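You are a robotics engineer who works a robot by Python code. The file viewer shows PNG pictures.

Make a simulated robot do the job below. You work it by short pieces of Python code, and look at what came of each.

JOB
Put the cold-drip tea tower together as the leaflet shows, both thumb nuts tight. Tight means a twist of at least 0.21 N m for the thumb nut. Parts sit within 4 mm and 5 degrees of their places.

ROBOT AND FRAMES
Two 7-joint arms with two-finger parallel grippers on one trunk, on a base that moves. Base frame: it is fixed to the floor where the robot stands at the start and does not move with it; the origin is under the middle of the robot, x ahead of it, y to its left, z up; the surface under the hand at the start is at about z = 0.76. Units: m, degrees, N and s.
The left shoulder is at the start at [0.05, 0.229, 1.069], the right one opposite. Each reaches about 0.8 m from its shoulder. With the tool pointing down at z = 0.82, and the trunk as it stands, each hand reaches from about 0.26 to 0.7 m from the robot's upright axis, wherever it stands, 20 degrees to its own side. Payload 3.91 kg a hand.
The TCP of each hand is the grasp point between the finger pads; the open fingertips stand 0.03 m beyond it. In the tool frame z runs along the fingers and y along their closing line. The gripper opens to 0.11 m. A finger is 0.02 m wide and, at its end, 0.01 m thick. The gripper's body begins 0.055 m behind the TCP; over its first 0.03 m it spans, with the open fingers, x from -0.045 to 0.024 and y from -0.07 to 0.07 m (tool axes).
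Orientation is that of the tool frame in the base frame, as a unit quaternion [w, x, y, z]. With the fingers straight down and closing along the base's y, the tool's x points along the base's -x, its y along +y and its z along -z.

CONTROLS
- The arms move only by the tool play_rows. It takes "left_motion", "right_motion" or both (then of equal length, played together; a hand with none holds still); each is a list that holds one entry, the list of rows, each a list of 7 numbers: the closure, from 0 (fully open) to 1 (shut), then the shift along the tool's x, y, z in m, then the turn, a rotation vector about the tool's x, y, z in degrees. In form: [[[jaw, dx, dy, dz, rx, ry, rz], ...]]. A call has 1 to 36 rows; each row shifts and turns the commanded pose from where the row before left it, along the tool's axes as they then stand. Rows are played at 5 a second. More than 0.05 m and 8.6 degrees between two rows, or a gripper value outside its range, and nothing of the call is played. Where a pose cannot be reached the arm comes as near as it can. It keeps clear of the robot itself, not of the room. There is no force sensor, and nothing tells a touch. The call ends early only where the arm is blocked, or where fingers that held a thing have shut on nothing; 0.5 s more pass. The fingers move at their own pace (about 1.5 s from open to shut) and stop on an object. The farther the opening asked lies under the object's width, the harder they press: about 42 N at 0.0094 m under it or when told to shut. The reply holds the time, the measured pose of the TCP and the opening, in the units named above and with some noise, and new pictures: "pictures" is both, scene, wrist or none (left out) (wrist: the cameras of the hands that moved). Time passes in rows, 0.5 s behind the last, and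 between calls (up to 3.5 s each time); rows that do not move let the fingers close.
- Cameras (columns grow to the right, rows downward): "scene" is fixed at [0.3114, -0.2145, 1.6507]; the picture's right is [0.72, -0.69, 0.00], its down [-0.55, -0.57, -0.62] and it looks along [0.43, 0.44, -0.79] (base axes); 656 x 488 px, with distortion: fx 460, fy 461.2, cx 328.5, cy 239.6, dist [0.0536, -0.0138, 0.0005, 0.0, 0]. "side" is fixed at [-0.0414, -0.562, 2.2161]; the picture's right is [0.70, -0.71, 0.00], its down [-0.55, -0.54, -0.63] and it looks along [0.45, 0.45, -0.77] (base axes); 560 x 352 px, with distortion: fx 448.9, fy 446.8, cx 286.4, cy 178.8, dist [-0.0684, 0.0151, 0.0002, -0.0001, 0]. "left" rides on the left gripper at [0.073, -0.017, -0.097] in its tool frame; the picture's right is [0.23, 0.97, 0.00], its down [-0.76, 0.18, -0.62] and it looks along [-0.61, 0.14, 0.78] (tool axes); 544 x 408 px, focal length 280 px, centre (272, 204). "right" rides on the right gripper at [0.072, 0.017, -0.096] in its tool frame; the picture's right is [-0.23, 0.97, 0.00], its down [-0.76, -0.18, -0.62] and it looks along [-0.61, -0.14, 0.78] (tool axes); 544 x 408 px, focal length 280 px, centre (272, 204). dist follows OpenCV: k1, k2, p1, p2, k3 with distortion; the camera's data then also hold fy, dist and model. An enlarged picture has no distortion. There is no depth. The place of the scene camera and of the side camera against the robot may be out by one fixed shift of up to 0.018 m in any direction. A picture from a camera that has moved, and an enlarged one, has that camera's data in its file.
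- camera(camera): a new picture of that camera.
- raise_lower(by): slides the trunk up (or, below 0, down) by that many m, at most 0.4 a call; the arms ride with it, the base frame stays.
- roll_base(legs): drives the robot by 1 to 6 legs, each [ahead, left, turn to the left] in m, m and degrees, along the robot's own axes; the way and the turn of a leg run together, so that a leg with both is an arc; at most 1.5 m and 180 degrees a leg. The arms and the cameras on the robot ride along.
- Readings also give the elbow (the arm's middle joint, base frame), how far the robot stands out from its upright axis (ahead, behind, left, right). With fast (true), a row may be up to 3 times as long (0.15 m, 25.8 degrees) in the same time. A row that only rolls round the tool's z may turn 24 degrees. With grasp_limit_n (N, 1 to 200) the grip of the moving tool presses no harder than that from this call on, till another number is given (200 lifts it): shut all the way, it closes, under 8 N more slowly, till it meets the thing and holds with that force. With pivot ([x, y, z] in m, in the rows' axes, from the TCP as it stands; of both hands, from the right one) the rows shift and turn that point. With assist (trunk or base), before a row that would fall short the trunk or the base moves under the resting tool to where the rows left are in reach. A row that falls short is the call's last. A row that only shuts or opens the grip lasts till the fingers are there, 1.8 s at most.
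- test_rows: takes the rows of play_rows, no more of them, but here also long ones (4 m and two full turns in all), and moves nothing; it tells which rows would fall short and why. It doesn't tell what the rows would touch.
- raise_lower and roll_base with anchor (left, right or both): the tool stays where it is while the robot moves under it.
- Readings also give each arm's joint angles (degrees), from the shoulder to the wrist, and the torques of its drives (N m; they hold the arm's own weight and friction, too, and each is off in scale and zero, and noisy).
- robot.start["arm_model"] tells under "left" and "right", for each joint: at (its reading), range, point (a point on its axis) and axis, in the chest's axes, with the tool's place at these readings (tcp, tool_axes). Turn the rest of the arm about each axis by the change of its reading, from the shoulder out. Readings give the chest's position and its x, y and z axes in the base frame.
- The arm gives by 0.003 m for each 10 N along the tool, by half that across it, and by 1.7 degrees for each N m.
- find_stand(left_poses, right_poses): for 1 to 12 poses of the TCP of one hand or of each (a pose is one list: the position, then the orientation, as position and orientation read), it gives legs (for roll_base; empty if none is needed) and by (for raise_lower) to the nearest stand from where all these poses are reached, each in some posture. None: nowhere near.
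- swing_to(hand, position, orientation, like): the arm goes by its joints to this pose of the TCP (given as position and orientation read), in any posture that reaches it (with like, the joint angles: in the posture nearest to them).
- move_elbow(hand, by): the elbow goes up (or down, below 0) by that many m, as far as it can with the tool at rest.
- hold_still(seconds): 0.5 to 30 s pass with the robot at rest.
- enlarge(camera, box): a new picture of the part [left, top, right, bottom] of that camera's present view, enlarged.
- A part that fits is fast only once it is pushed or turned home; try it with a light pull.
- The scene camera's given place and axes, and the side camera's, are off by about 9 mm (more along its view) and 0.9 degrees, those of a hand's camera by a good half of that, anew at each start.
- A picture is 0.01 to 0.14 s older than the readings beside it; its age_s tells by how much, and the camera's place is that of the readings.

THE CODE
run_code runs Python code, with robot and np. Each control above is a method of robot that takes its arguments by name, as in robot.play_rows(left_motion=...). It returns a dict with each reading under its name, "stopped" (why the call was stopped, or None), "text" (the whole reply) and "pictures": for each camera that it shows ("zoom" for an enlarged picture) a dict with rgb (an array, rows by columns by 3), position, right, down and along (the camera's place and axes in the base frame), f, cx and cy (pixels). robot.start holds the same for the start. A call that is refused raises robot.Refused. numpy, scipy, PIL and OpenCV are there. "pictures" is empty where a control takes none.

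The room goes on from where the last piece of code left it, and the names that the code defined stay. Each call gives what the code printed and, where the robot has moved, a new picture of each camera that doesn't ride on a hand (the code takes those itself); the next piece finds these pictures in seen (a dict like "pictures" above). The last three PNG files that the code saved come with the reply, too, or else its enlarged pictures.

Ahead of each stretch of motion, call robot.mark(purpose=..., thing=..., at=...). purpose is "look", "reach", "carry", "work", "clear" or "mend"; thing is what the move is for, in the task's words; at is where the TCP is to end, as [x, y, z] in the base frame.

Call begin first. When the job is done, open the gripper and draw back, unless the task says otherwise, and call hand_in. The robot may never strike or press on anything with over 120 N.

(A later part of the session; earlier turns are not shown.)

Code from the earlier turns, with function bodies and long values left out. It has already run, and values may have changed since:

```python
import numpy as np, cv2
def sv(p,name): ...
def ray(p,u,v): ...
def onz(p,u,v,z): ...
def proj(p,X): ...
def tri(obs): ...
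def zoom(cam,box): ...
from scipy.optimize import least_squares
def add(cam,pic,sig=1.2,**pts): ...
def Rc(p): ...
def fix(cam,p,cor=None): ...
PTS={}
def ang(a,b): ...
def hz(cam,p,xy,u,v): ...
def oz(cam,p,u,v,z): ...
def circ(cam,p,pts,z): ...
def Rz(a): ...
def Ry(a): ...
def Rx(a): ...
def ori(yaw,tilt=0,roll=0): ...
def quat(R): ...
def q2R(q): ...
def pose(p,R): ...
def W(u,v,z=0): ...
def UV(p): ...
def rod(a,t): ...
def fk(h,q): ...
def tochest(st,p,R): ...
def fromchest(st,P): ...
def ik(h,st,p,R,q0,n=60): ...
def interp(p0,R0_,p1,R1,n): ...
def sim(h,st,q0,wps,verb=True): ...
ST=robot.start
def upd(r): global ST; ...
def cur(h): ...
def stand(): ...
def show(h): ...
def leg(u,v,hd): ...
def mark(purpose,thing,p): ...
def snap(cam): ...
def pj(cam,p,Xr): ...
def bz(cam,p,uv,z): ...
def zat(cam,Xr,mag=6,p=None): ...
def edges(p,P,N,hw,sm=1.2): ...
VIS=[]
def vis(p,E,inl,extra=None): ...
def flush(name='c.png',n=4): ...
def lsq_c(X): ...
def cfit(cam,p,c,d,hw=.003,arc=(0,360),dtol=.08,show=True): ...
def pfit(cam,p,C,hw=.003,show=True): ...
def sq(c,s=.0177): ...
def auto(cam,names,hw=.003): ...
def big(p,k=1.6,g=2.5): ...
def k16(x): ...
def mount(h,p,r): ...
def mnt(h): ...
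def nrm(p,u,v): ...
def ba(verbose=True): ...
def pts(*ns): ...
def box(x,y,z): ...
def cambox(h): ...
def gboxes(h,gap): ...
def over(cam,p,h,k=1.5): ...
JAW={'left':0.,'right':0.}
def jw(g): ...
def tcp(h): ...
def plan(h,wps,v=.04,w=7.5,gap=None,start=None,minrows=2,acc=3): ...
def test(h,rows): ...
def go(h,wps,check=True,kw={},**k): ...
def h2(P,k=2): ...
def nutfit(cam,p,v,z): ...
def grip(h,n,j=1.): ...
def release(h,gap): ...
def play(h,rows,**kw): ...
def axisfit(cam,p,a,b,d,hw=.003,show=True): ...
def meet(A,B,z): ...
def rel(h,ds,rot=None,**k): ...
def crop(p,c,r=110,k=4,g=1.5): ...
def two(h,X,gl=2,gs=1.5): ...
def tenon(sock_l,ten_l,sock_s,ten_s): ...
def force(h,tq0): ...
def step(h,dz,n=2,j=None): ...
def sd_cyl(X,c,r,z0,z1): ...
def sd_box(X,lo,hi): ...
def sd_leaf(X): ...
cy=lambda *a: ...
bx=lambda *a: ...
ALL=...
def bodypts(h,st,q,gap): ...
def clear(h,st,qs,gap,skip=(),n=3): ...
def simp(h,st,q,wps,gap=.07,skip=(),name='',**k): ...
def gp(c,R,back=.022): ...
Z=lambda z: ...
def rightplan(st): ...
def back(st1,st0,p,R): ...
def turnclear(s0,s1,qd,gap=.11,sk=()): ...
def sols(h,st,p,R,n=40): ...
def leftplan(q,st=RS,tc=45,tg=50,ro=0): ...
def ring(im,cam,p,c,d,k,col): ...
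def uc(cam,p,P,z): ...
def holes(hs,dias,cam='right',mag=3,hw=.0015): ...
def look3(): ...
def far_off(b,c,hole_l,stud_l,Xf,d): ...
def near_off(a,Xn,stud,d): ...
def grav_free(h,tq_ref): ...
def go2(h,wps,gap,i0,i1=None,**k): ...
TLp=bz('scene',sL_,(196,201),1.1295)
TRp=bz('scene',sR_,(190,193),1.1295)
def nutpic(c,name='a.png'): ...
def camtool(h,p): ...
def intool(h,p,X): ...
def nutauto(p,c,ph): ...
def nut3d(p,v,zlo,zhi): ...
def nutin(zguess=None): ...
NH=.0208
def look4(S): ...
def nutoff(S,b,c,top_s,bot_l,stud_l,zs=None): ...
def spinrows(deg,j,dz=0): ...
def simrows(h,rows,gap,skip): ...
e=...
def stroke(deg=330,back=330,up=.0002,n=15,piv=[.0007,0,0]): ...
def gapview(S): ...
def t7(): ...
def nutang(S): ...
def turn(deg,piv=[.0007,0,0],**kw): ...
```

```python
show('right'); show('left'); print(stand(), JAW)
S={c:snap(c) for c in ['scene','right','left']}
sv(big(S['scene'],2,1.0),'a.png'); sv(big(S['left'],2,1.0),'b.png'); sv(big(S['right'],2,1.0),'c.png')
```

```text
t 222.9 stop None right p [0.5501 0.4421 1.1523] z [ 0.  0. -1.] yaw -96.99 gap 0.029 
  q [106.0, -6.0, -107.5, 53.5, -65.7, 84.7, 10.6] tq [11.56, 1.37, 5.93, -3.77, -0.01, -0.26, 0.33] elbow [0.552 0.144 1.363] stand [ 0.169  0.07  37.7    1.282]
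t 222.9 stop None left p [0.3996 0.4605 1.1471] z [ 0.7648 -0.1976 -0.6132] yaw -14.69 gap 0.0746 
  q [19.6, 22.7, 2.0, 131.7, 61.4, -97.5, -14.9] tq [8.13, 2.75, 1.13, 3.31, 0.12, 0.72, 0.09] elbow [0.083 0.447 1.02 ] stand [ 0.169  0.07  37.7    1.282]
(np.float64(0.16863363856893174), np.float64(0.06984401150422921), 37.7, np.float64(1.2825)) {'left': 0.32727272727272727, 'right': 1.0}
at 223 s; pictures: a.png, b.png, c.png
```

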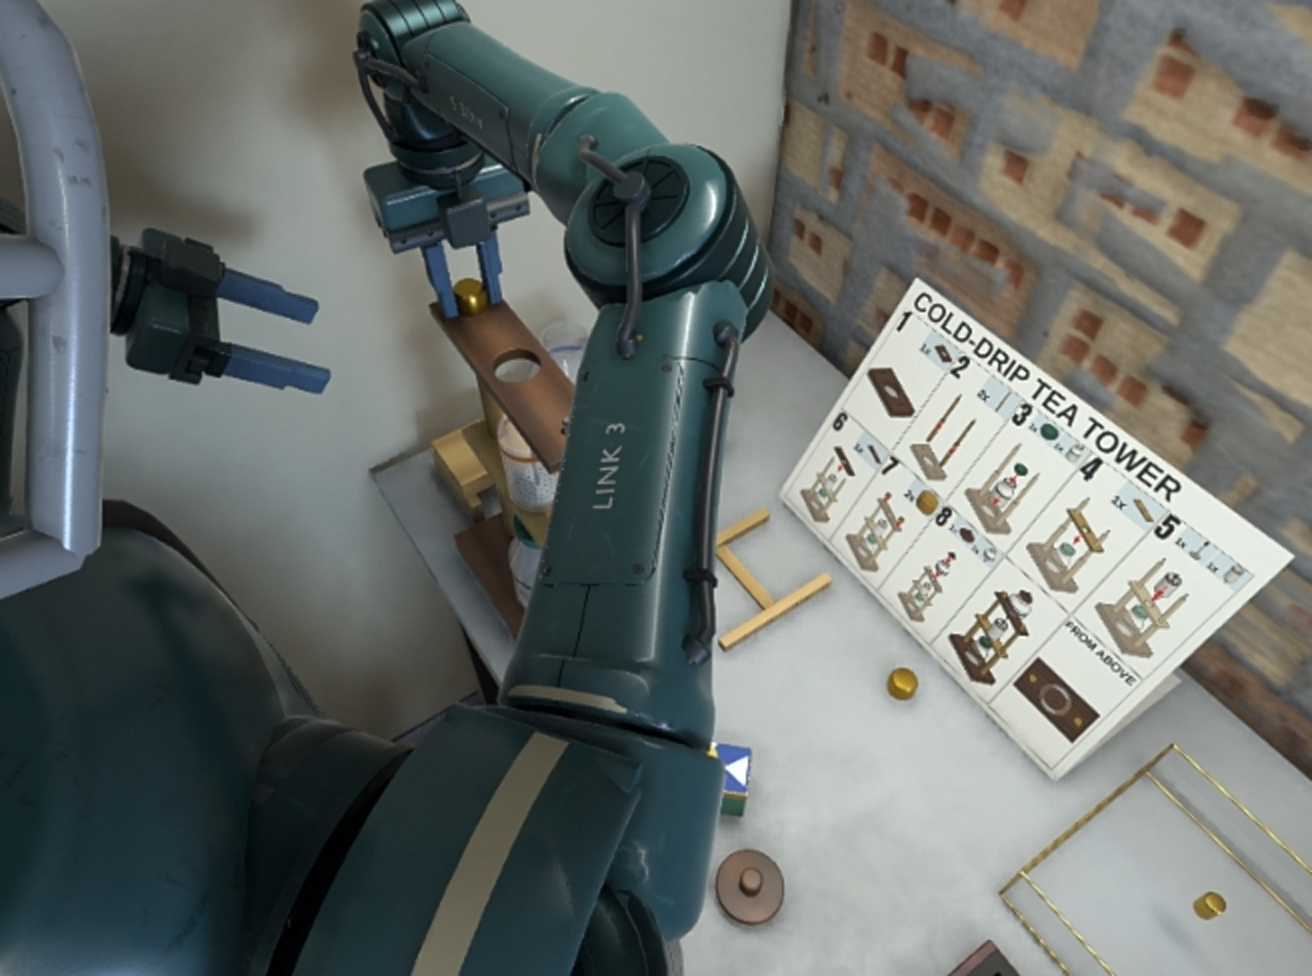

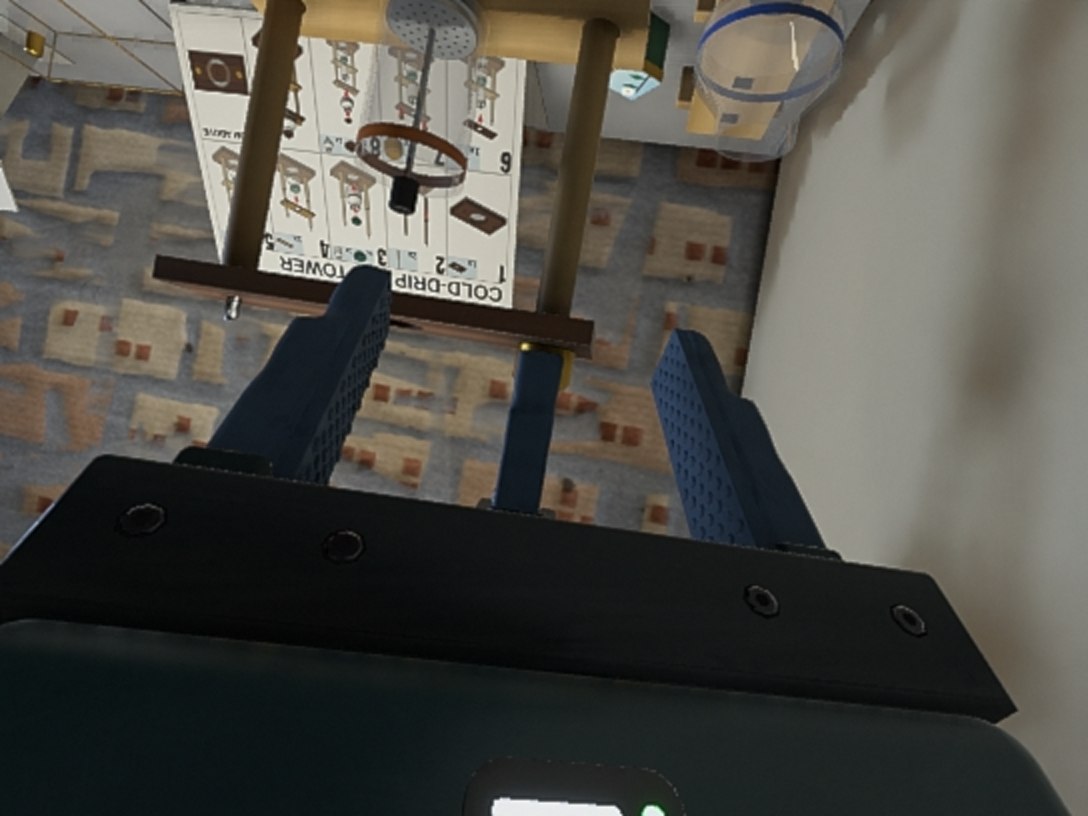

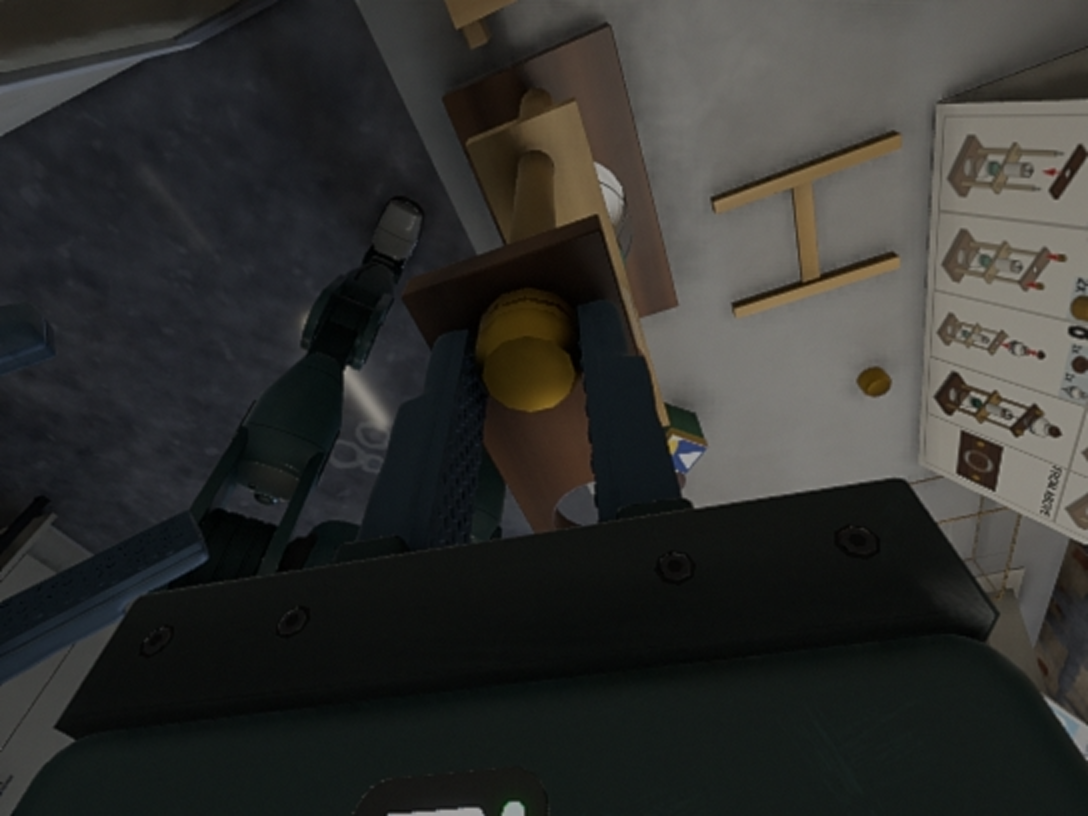

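```python
nB=UV(PTS['nB']); print(nB, list(ALL.keys()))
a=zat('scene',nB,6); b=zat('scene',np.array([.545,-.005,.77]),6)
print(pj('scene',a,nB))
sv(np.hstack([a['rgb'],b['rgb']]),'a.png')
SK=['car0','cup0','filt0','plates','nutA','globe1']
q0=np.array(ST['right_joint angles']); t0,R0_=tcp('right')
Rn=ori(-11.6)
wB=[(t0+Z(.04),R0_),((.62,.36,1.20),ori(-75)),((.74,.16,1.10),ori(-35)),((nB[0]-.005,nB[1]+.005,.92),Rn),((nB[0],nB[1],.835),Rn)]
q1=simp('right',stand(),q0,wB,.05,SK,'toB')
```

```text
[0.7945 0.0657 0.7811] ['wall', 'table', 'leaf', 'rack', 'base', 'postL', 'postR', 'box1', 'box2', 'chest', 'cup0', 'globe0', 'filt0', 'car0', 'lid0', 'nutA', 'nutB', 'plates', 'shelf', 'top', 'cup1', 'globe1']
[329.4918 245.3125]
toB     n21 err 0.0000 [  74   47 -116   65  -84   51 -112] elb [ 0.65 -0.12  1.21] [(-0.006, 'top', 'finger'), (0.015, 'postL', 'finger'), (0.026, 'nutB', 'finger')]
at 223 s; pictures: a.png
```

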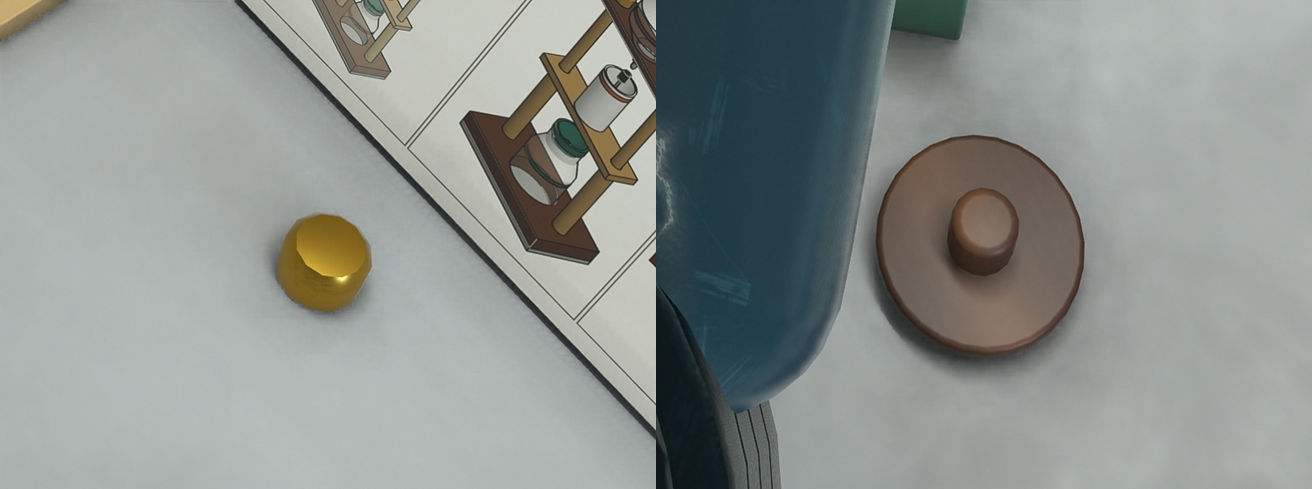

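```python
q1=simp('right',stand(),q0,wB,.05,SK+['top','postL','nutB'],'toB')
q2=simp('right',stand(),q1,[((nB[0],nB[1],.7945),Rn)],.05,SK+['nutB'],'down')
for yw in (60,75,85,95):
    wC=[((nB[0]-.003,nB[1]+.003,.86),Rn),((.74,.13,1.06),ori(15)),((.63,.23,1.19),ori(yw-25)),(np.r_[TRp[:2],1.185],ori(yw)),(np.r_[TRp[:2],1.171],ori(yw))]
    q3=simp('right',stand(),q2,wC,.03,SK+['nutB'],'carry%d'%yw)
print([ (j['range']) for j in robot.start['arm_model']['right']['joints']] if isinstance(robot.start['arm_model']['right'],dict) and 'joints' in robot.start['arm_model']['right'] else robot.start['arm_model']['right'])
```

```text
toB     n21 err 0.0000 [  74   47 -116   65  -84   51 -112] elb [ 0.65 -0.12  1.21] [(0.049, 'leaf', 'finger'), (0.07, 'postR', 'finger'), (0.098, 'wall', 'cam')]
down    n3 err 0.0000 [  68   42 -115   57  -82   48 -116] elb [ 0.64 -0.1   1.18] [(0.027, 'leaf', 'finger'), (0.088, 'table', 'body'), (0.118, 'box2', 'cam')]
carry60 n19 err 0.0000 [ 110   27  -99  102  -73   86 -129] elb [ 0.64 -0.01  1.37] [(0.001, 'top', 'finger'), (0.012, 'postR', 'finger'), (0.034, 'leaf', 'finger')]
carry75 n19 err 0.0000 [ 109   27  -99  102  -73   87 -144] elb [ 0.64 -0.01  1.37] [(0.001, 'top', 'finger'), (0.012, 'postR', 'finger'), (0.034, 'leaf', 'finger')]
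carry85 n20 err 0.0000 [ 109   27  -98  102  -74   87 -154] elb [ 0.64 -0.01  1.37] [(0.001, 'top', 'finger'), (0.012, 'postR', 'finger'), (0.034, 'leaf', 'finger')]
carry95 n21 err 0.0001 [ 108   27  -98  102  -74   87 -164] elb [ 0.64 -0.01  1.37] [(0.001, 'top', 'finger'), (0.012, 'postR', 'finger'), (0.034, 'leaf', 'finger')]
{'at': [106.82, 25.95, -69.83, 94.84, -70.83, 115.16, -104.04], 'range': [[-66.0, 170.0], [-23.0, 147.0], [-147.0, 147.0], [2.0, 144.0], [-164.0, 164.0], [-115.0, 115.0], [-172.0, 172.0]], 'point': [[0.05, -0.1646, 0.0], [0.05, -0.229, 0.0], [0.13, -0.2697, 0.0242], [0.3227, -0.3478, 0.0896], [0.3614, -0.2708, 0.1364], [0.4063, -0.0917, 0.2232], [0.4063, -0.0917, 0.1682]], 'axis': [[0.0, -1.0, 0.0], [0.2893, 0.0, -0.9572], [0.8607, -0.4377, 0.2601], [-0.416, -0.31, 0.8549], [0.2199, 0.8779, 0.4254], [-0.97, 0.243, 0.0001], [0.0, 0.0003, -1.0]], 'slides': [False, False, False, False, False, False, False], 'tcp': [0.4063, -0.0917, 0.0332], 'tool_axes': [[-1.0, 0.0004, 0.0], [0.0004, 1.0, 0.0003], [0.0, 0.0003, -1.0]]}
at 223 s; pictures: none, as the robot has not moved
```

```python
mark('clear','thumb nut',tcp('right')[0]+Z(.04))
release('right',.044)
mark('reach','second thumb nut',np.r_[nB[:2],.7945])
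t0,R0_=tcp('right')
wB=[(t0+Z(.04),R0_),((.62,.36,1.20),ori(-75)),((.74,.16,1.10),ori(-35)),((nB[0]-.005,nB[1]+.005,.92),Rn),((nB[0],nB[1],.83),Rn)]
go2('right',wB,.05,3)
p=nutpic(nB); print(pj('right',p,nB)*2)
```

```text
gap 0.0441 t 223.4
t 228.1 stop None right p [0.7938 0.0658 0.8293] z [-0.0019  0.006  -1.    ] yaw -11.45 gap 0.0498 
  q [72.4, 46.7, -114.7, 64.1, -84.1, 50.9, -112.8] tq [9.46, 1.75, 6.34, -1.03, -0.15, -0.2, -0.02] elbow [ 0.649 -0.12   1.206] stand [ 0.169  0.071 37.7    1.284]
[544.2381 407.3586]
at 228 s; pictures: scene, side, a.png
```

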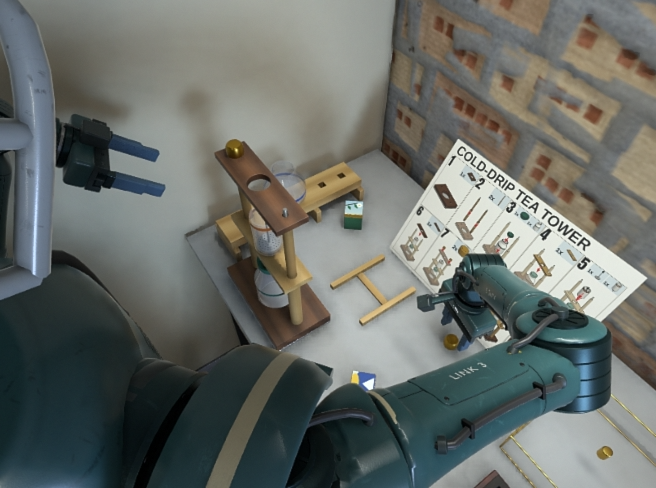

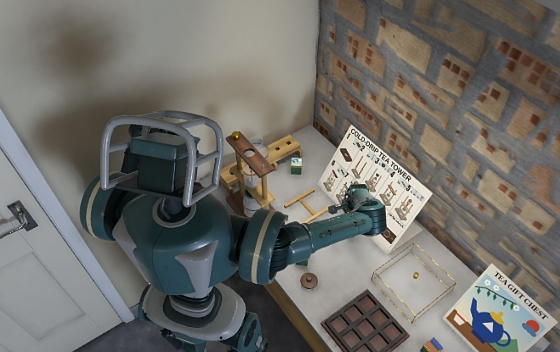

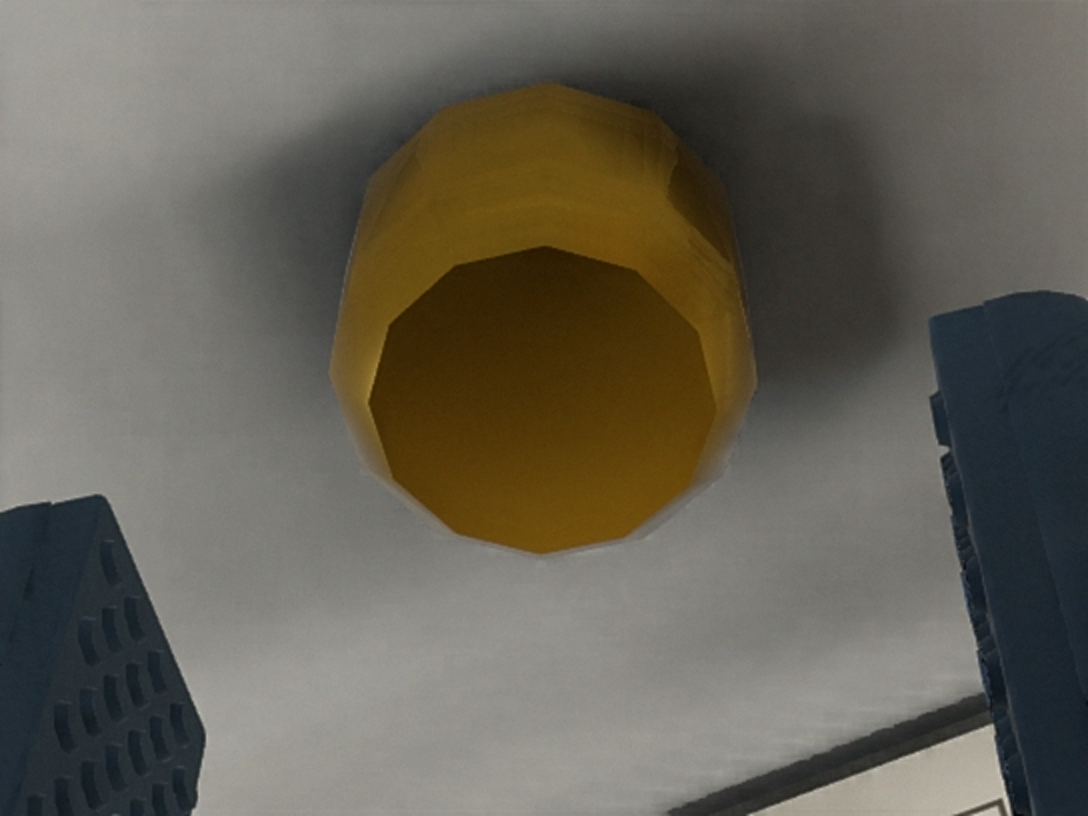

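```python
v=h2([(546,246),(637,270),(698,331),(716,408),(692,484),(626,538),(541,554),(456,534),(392,478),(369,403),(389,326),(454,266)],2)
c,ph=nut3d(p,v,.76,.80); print(c,ph, 'tcp',tcp('right')[0], 'in tool',intool('right',p,c))
```

```text
[0.7943 0.0657 0.7814] 18.50641821560416 tcp [0.7938 0.0661 0.8293] in tool [-0.0008 -0.0008  0.0478]
at 228 s; pictures: none, as the robot has not moved
```

```python
go('right',[((c[0]+.0003,c[1],.7945),ori(-11.5))],v=.02)
grip('right',22)
e,an,p=nutin(); print(e,an); VIS.clear(); sv(big(p,2,1.7),'a.png')
```

```text
t 229.5 stop None right p [0.7955 0.0643 0.7957] z [-0.0001 -0.006  -1.    ] yaw -11.56 gap 0.0498 
  q [67.4, 42.5, -113.6, 56.2, -82.4, 48.8, -116.1] tq [9.46, 2.46, 5.29, -0.91, -0.16, -0.17, 0.03] elbow [ 0.641 -0.101  1.183] stand [ 0.169  0.071 37.7    1.284]
gap 0.0285 t 231.0
Traceback (most recent call last):
  File "code108", line 3, in <module>
    e,an,p=nutin(); print(e,an); VIS.clear(); sv(big(p,2,1.7),'a.png')
           ~~~~~^^
  File "code92", line 10, in nutin
    a=np.radians(ph+15+30*np.arange(12)); C=pfit('right',p,c+.012*np.c_[np.cos(a),np.sin(a),0*a],hw=.0008); v=pj('right',p,C)
                                            ~~~~^^^^^^^^^^^^^^^^^^^^^^^^^^^^^^^^^^^^^^^^^^^^^^^^^^^^^^^^^^
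  File "code16", line 53, in pfit
    E,ok=edges(p,P,N,w); E=E[ok]; X=bz(cam,p,E,a[2])[:,:2]; best=None; t0=(b-a)[:2]/np.linalg.norm(b-a)
                                    ~~~~~~~~~~~~~~~~^^^^^^
IndexError: too many indices for array: array is 1-dimensional, but 2 were indexed
at 231 s; pictures: scene, side, 1145_zoom.png
```

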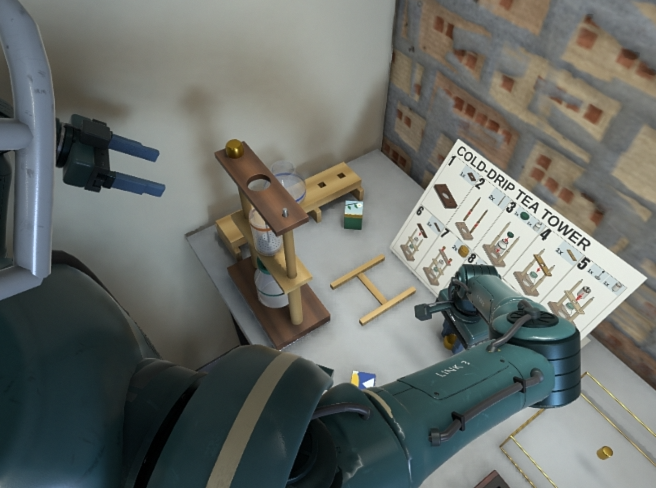

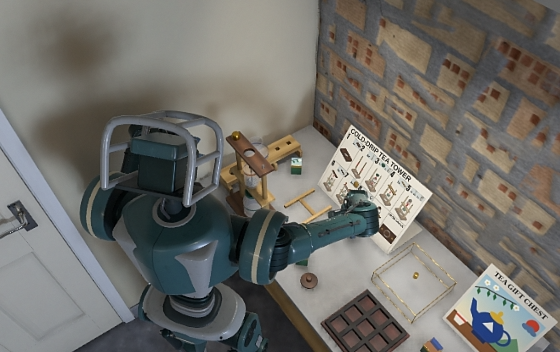

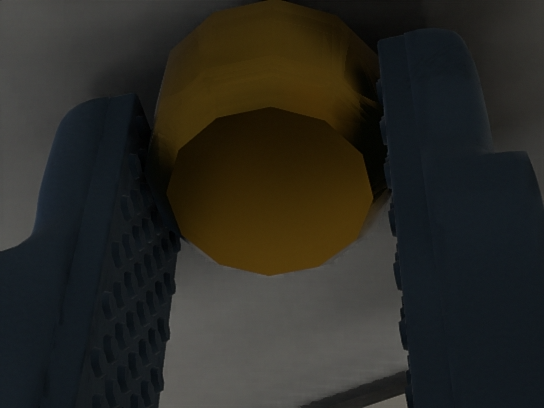

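```python
VIS.clear()
try:
    e,an,p=nutin(np.array([.0012,0,.0143])); print(e,an)
except Exception as ex: print('fail',ex)
VIS.clear()
t,R=tcp('right'); p=nutpic(t+R@np.array([.0012,0,.0143]))
b=zat('scene',TRp,6); cL=zat('left',TRp,5); print(pj('scene',b,TRp)*2,pj('left',cL,TRp)*2, TRp)
sv(big(b,2,1.2),'b.png'); sv(big(cL,2,1.4),'c.png')
```

```text
[ 0.0012 -0.0002  0.0143] -0.0
[657.0385 485.3291] [540.4962 409.5036] [0.5496 0.2733 1.1295]
at 231 s; pictures: a.png, b.png, c.png
```

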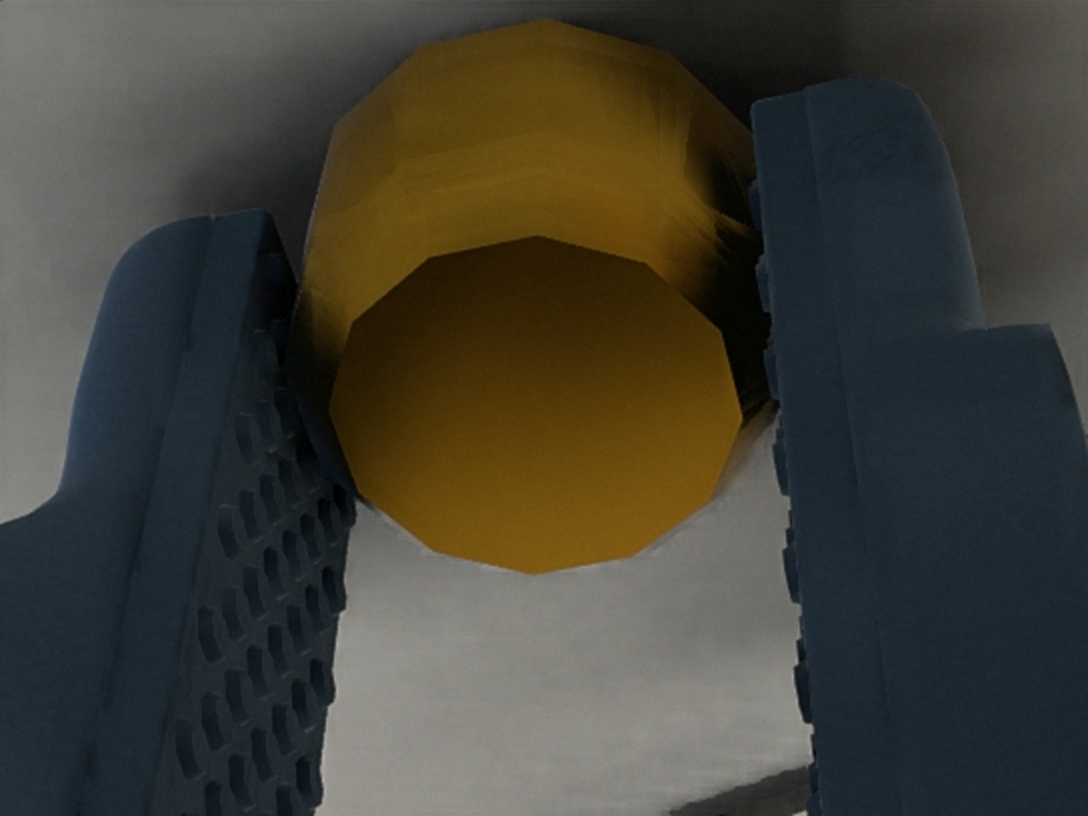

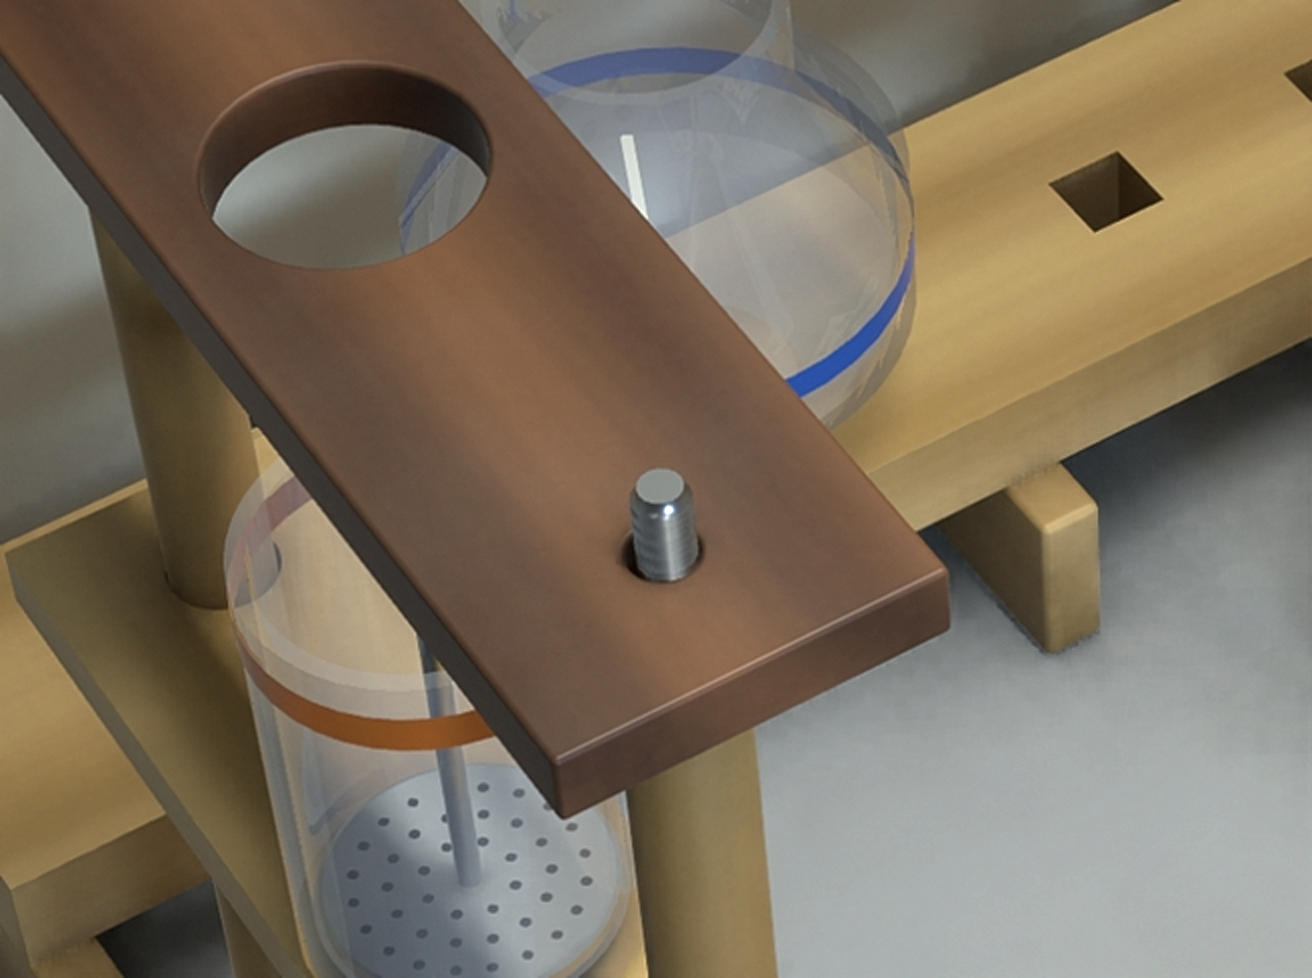

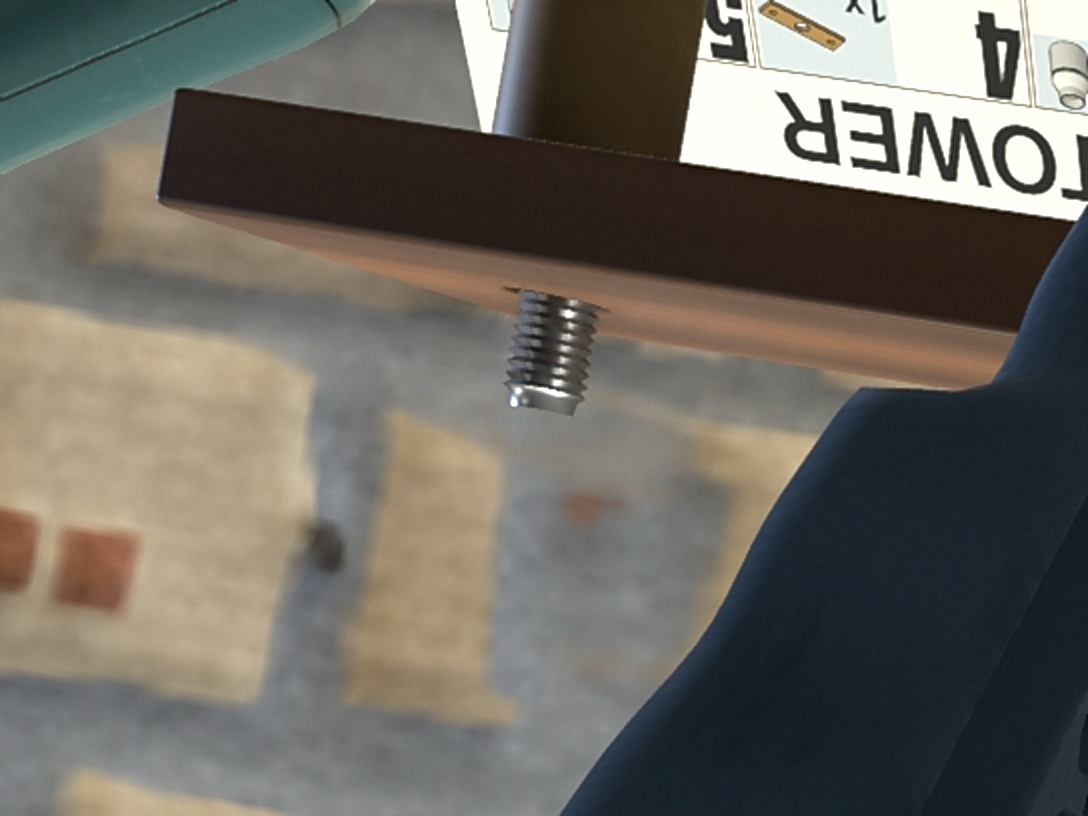

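```python
s=least_squares(lambda x:np.r_[pj('scene',b,x)-h2([(660,486)],2)[0],pj('left',cL,x)-h2([(543,409)],2)[0]],TRp,x_scale=.001); print(s.x,s.fun); TR2=s.x
ENB=np.array([.0012,-.0002,.0143]); Rr=ori(92)
tg=TR2+Z(.007+NH)-Rr@ENB
mark('carry','second thumb nut',tg-Z(.013))
t0,_=tcp('right')
wC=[(t0+[-.003,.003,.065],Rn),((.74,.13,1.06),ori(15)),((.63,.23,1.195),ori(67)),(tg+Z(.016),Rr),(tg,Rr)]
go('right',wC)
a,b,c=look4(TR2); t,R=tcp('right'); print('kin off',((t+R@(ENB+[0,0,NH])-TR2)*1000).round(2))
```

```text
[0.55   0.2733 1.1293] [ 0.0043 -0.0602 -0.026  -0.0398]
t 235.6 stop None right p [0.5479 0.2751 1.1706] z [ 0.0038  0.0047 -1.    ] yaw 91.97 gap 0.0285 
  q [108.5, 27.3, -98.1, 102.3, -74.1, 87.0, -160.7] tq [9.36, -0.54, 8.68, -2.14, -0.14, -0.2, 0.03] elbow [ 0.641 -0.011  1.371] stand [ 0.17   0.071 37.7    1.284]
kin off [-0.45  1.1   6.24]
at 236 s; pictures: scene, side, a.png
```

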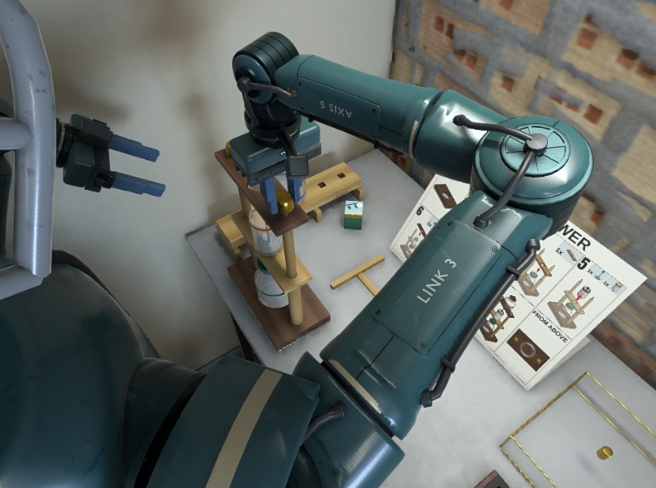

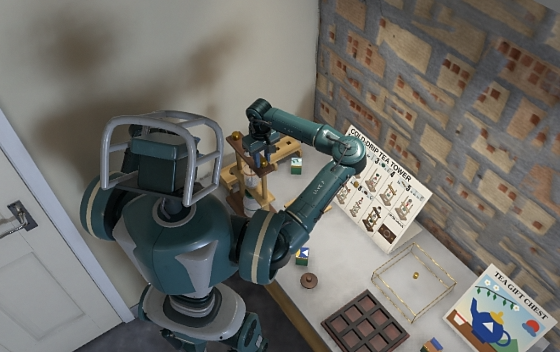

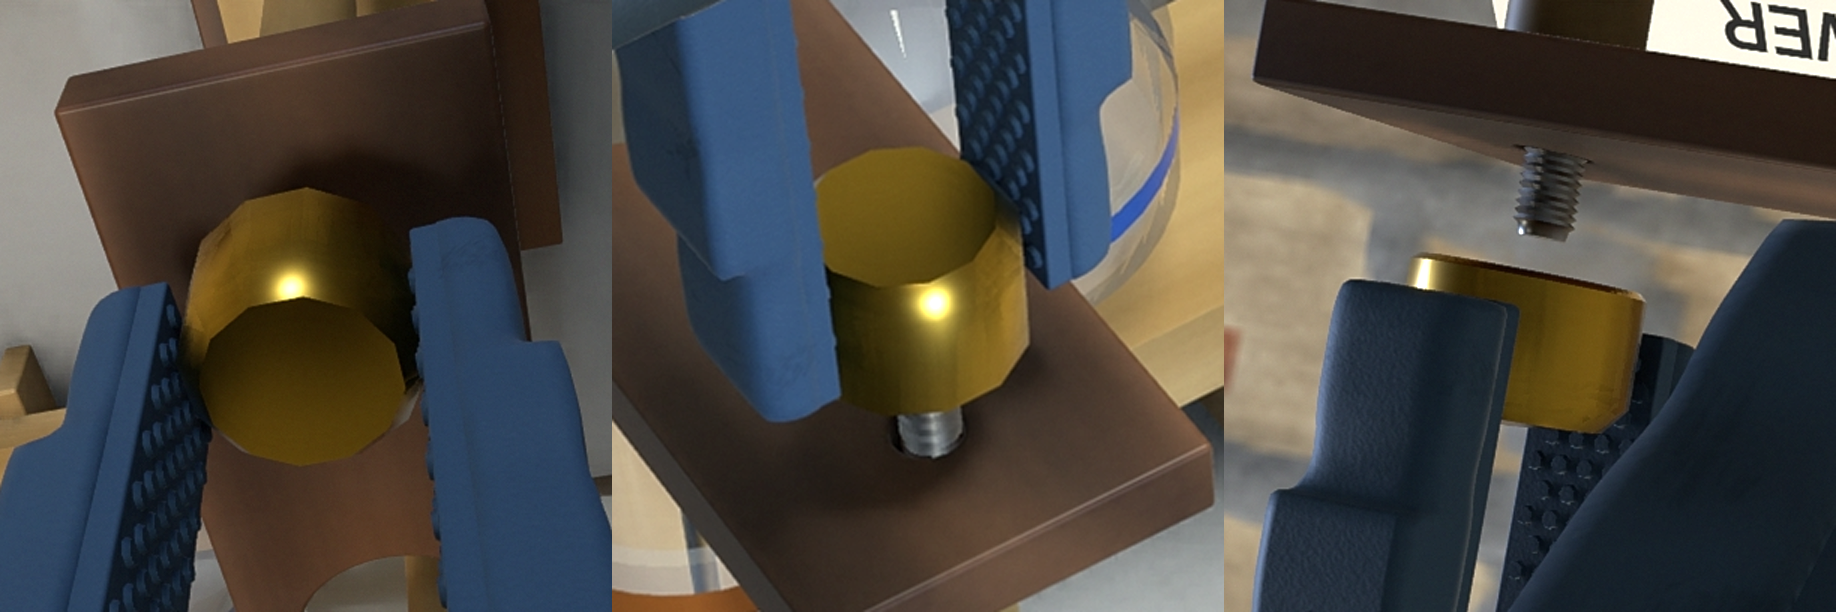

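```python
off=nutoff(TR2,b,c,(293,215.5),(305,274.5),(319,237))
vv=np.array([(303,298),(356,306),(393,338),(405,382),(393,426),(354,456),(300,465),(248,452),(211,419),(200,375),(214,333),(251,305)],float)
cc,ph=nut3d(a,vv,1.13,1.19); print('right cam',((cc-Z(NH)-TR2)*1000).round(2), intool('right',a,cc))
print(pj('scene',b,np.r_[TR2[:2],1.118]))
```

```text
off mm [-0.69 -0.44  5.87] res [-0.1  1.8  1.1  1.7]
right cam [0.48 1.29 6.35] [ 0.0012 -0.      0.0143]
[318.5212 422.2213]
at 236 s; pictures: none, as the robot has not moved
```

```python
rel('right',[[.0008,.0005,-.0048]],v=.004)
a,b,c=look4(TR2); tq0=np.array(ST['right_joint torques'])
```

```text
t 236.5 stop None right p [0.5499 0.2751 1.1672] z [ 0.001   0.0044 -1.    ] yaw 91.97 gap 0.0285 
  q [108.1, 27.3, -98.4, 102.2, -74.5, 86.6, -160.7] tq [9.4, -0.65, 8.68, -2.54, -0.17, -0.16, -0.02] elbow [ 0.638 -0.012  1.368] stand [ 0.17   0.071 37.7    1.284]
at 237 s; pictures: scene, side, a.png
```

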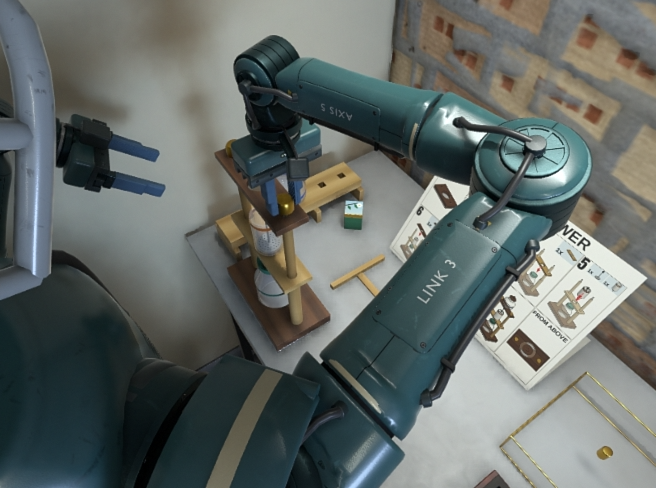

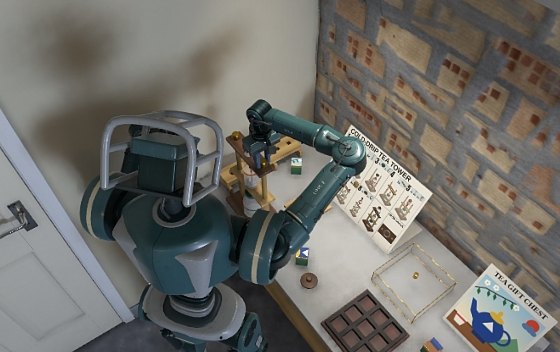

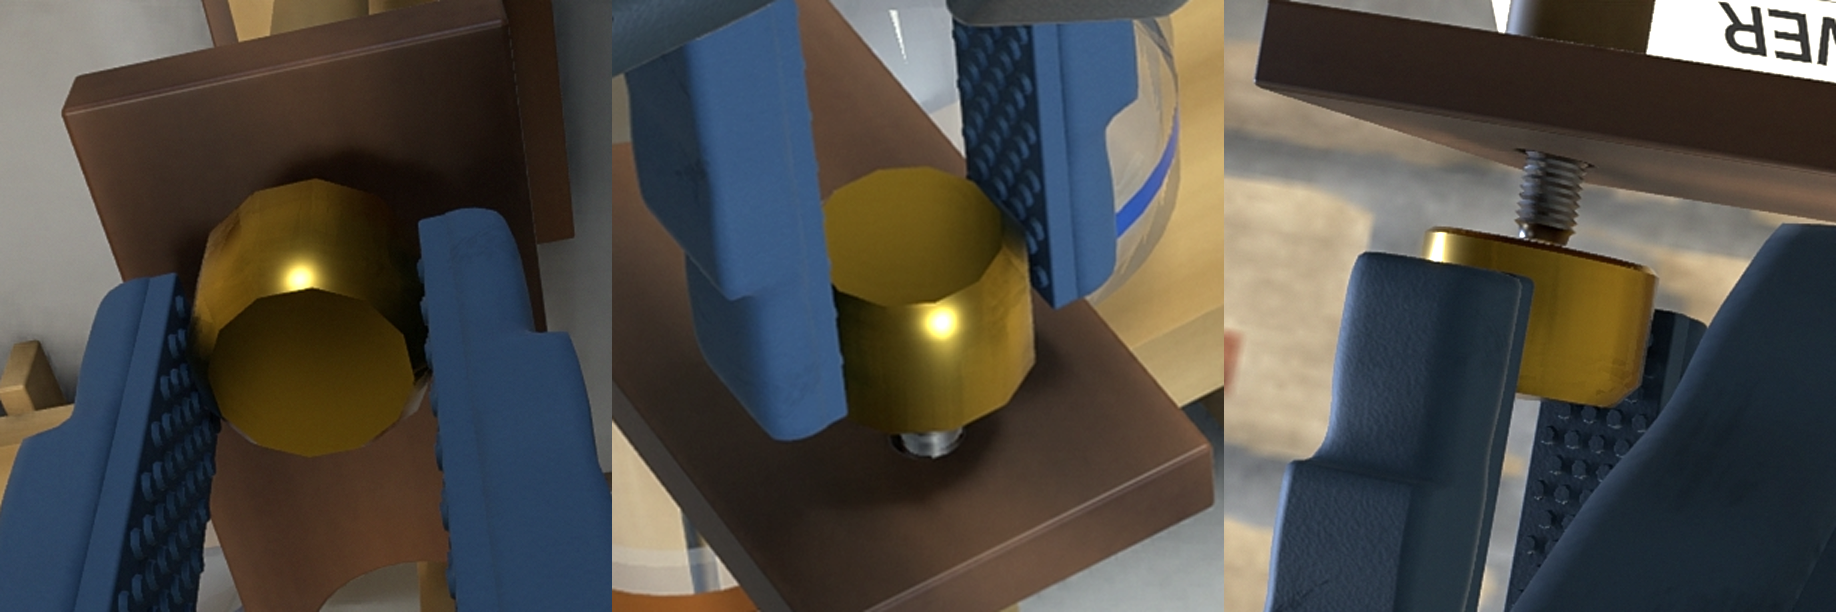

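```python
off=nutoff(TR2,b,c,(299,235),(318.5,248),(320.5,240.5))
assert np.linalg.norm(off[:2])<.0007
rel('right',[[-off[0]*.7,-off[1]*.7,-.003],[-off[0]*.7,-off[1]*.7,-(off[2]+.0055)]],v=.003)
print(force('right',tq0)); a,b,c=look4(TR2)
```

```text
off mm [0.08 0.12 1.41] res [-0.2  2.6  1.5  2.4]
t 237.6 stop None right p [0.5504 0.2752 1.1602] z [ 0.0038  0.0047 -1.    ] yaw 91.97 gap 0.0285 
  q [107.4, 27.3, -98.8, 102.5, -75.3, 86.0, -160.6] tq [9.44, 0.18, 8.73, -1.95, -0.12, -0.19, 0.01] elbow [ 0.637 -0.012  1.366] stand [ 0.17   0.071 37.7    1.284]
[-0.4 -0.3  0.1]
at 238 s; pictures: scene, side, a.png
```

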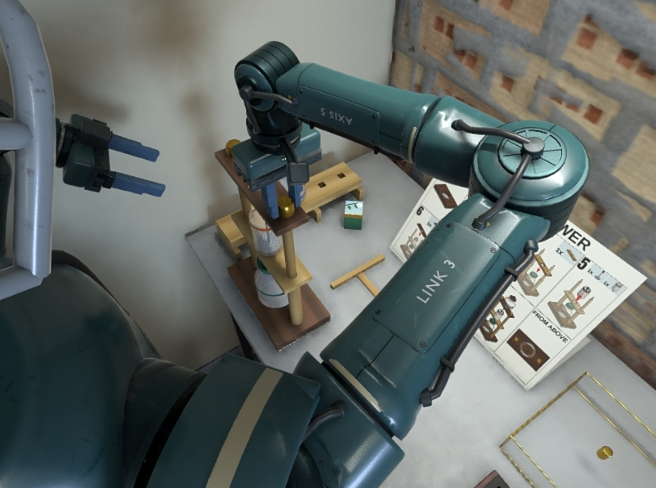

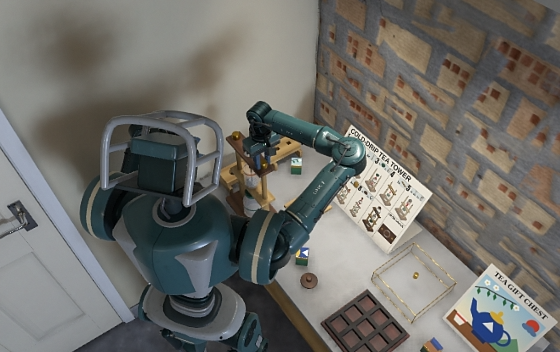

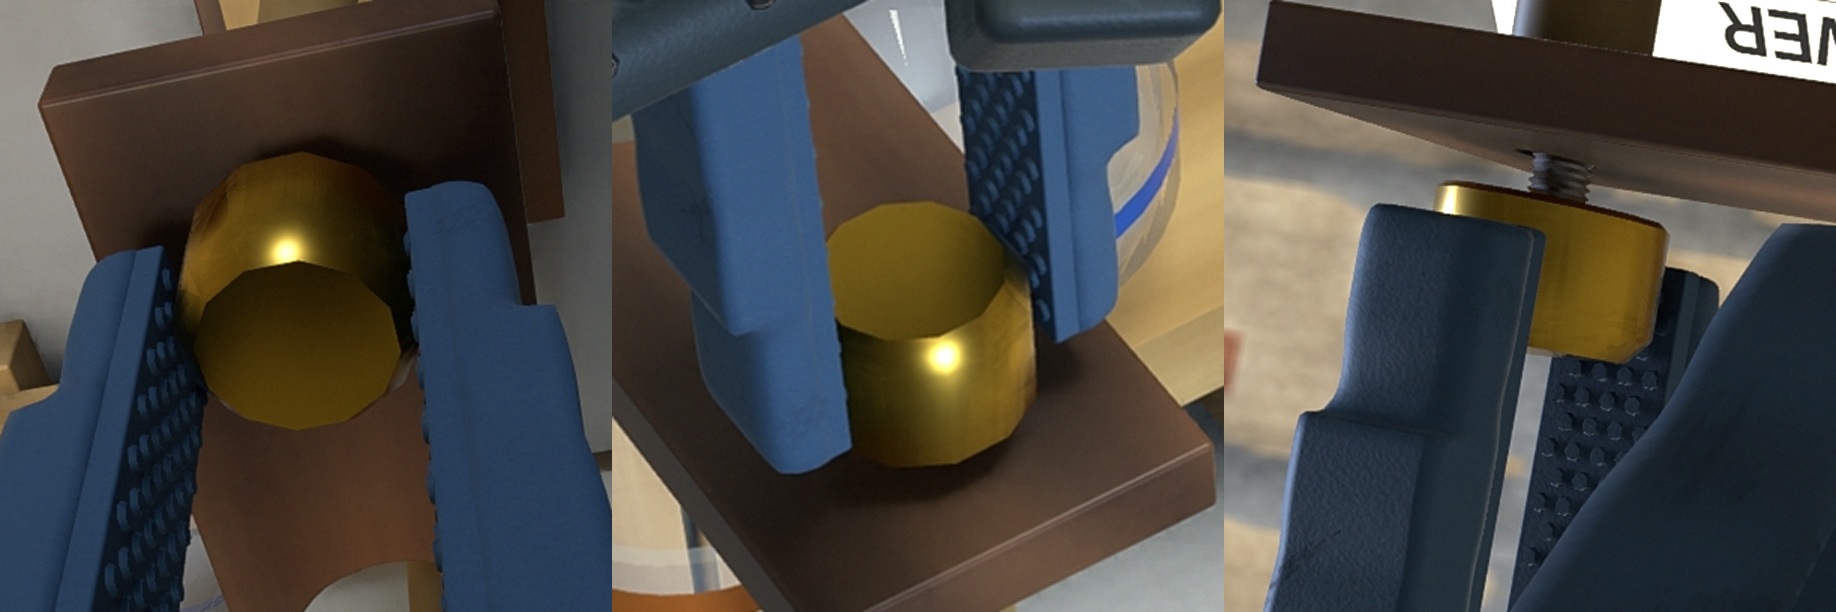

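```python
mark('work','second thumb nut',tcp('right')[0]-Z(.003))
step('right',-.0026); print(force('right',tq0))
a,b,c=look4(TR2)
```

```text
dz -0.0026 z 1.158 F [-0.6  0.6 -3.4]
[-0.6  0.6 -3.4]
at 238 s; pictures: scene, side, a.png
```

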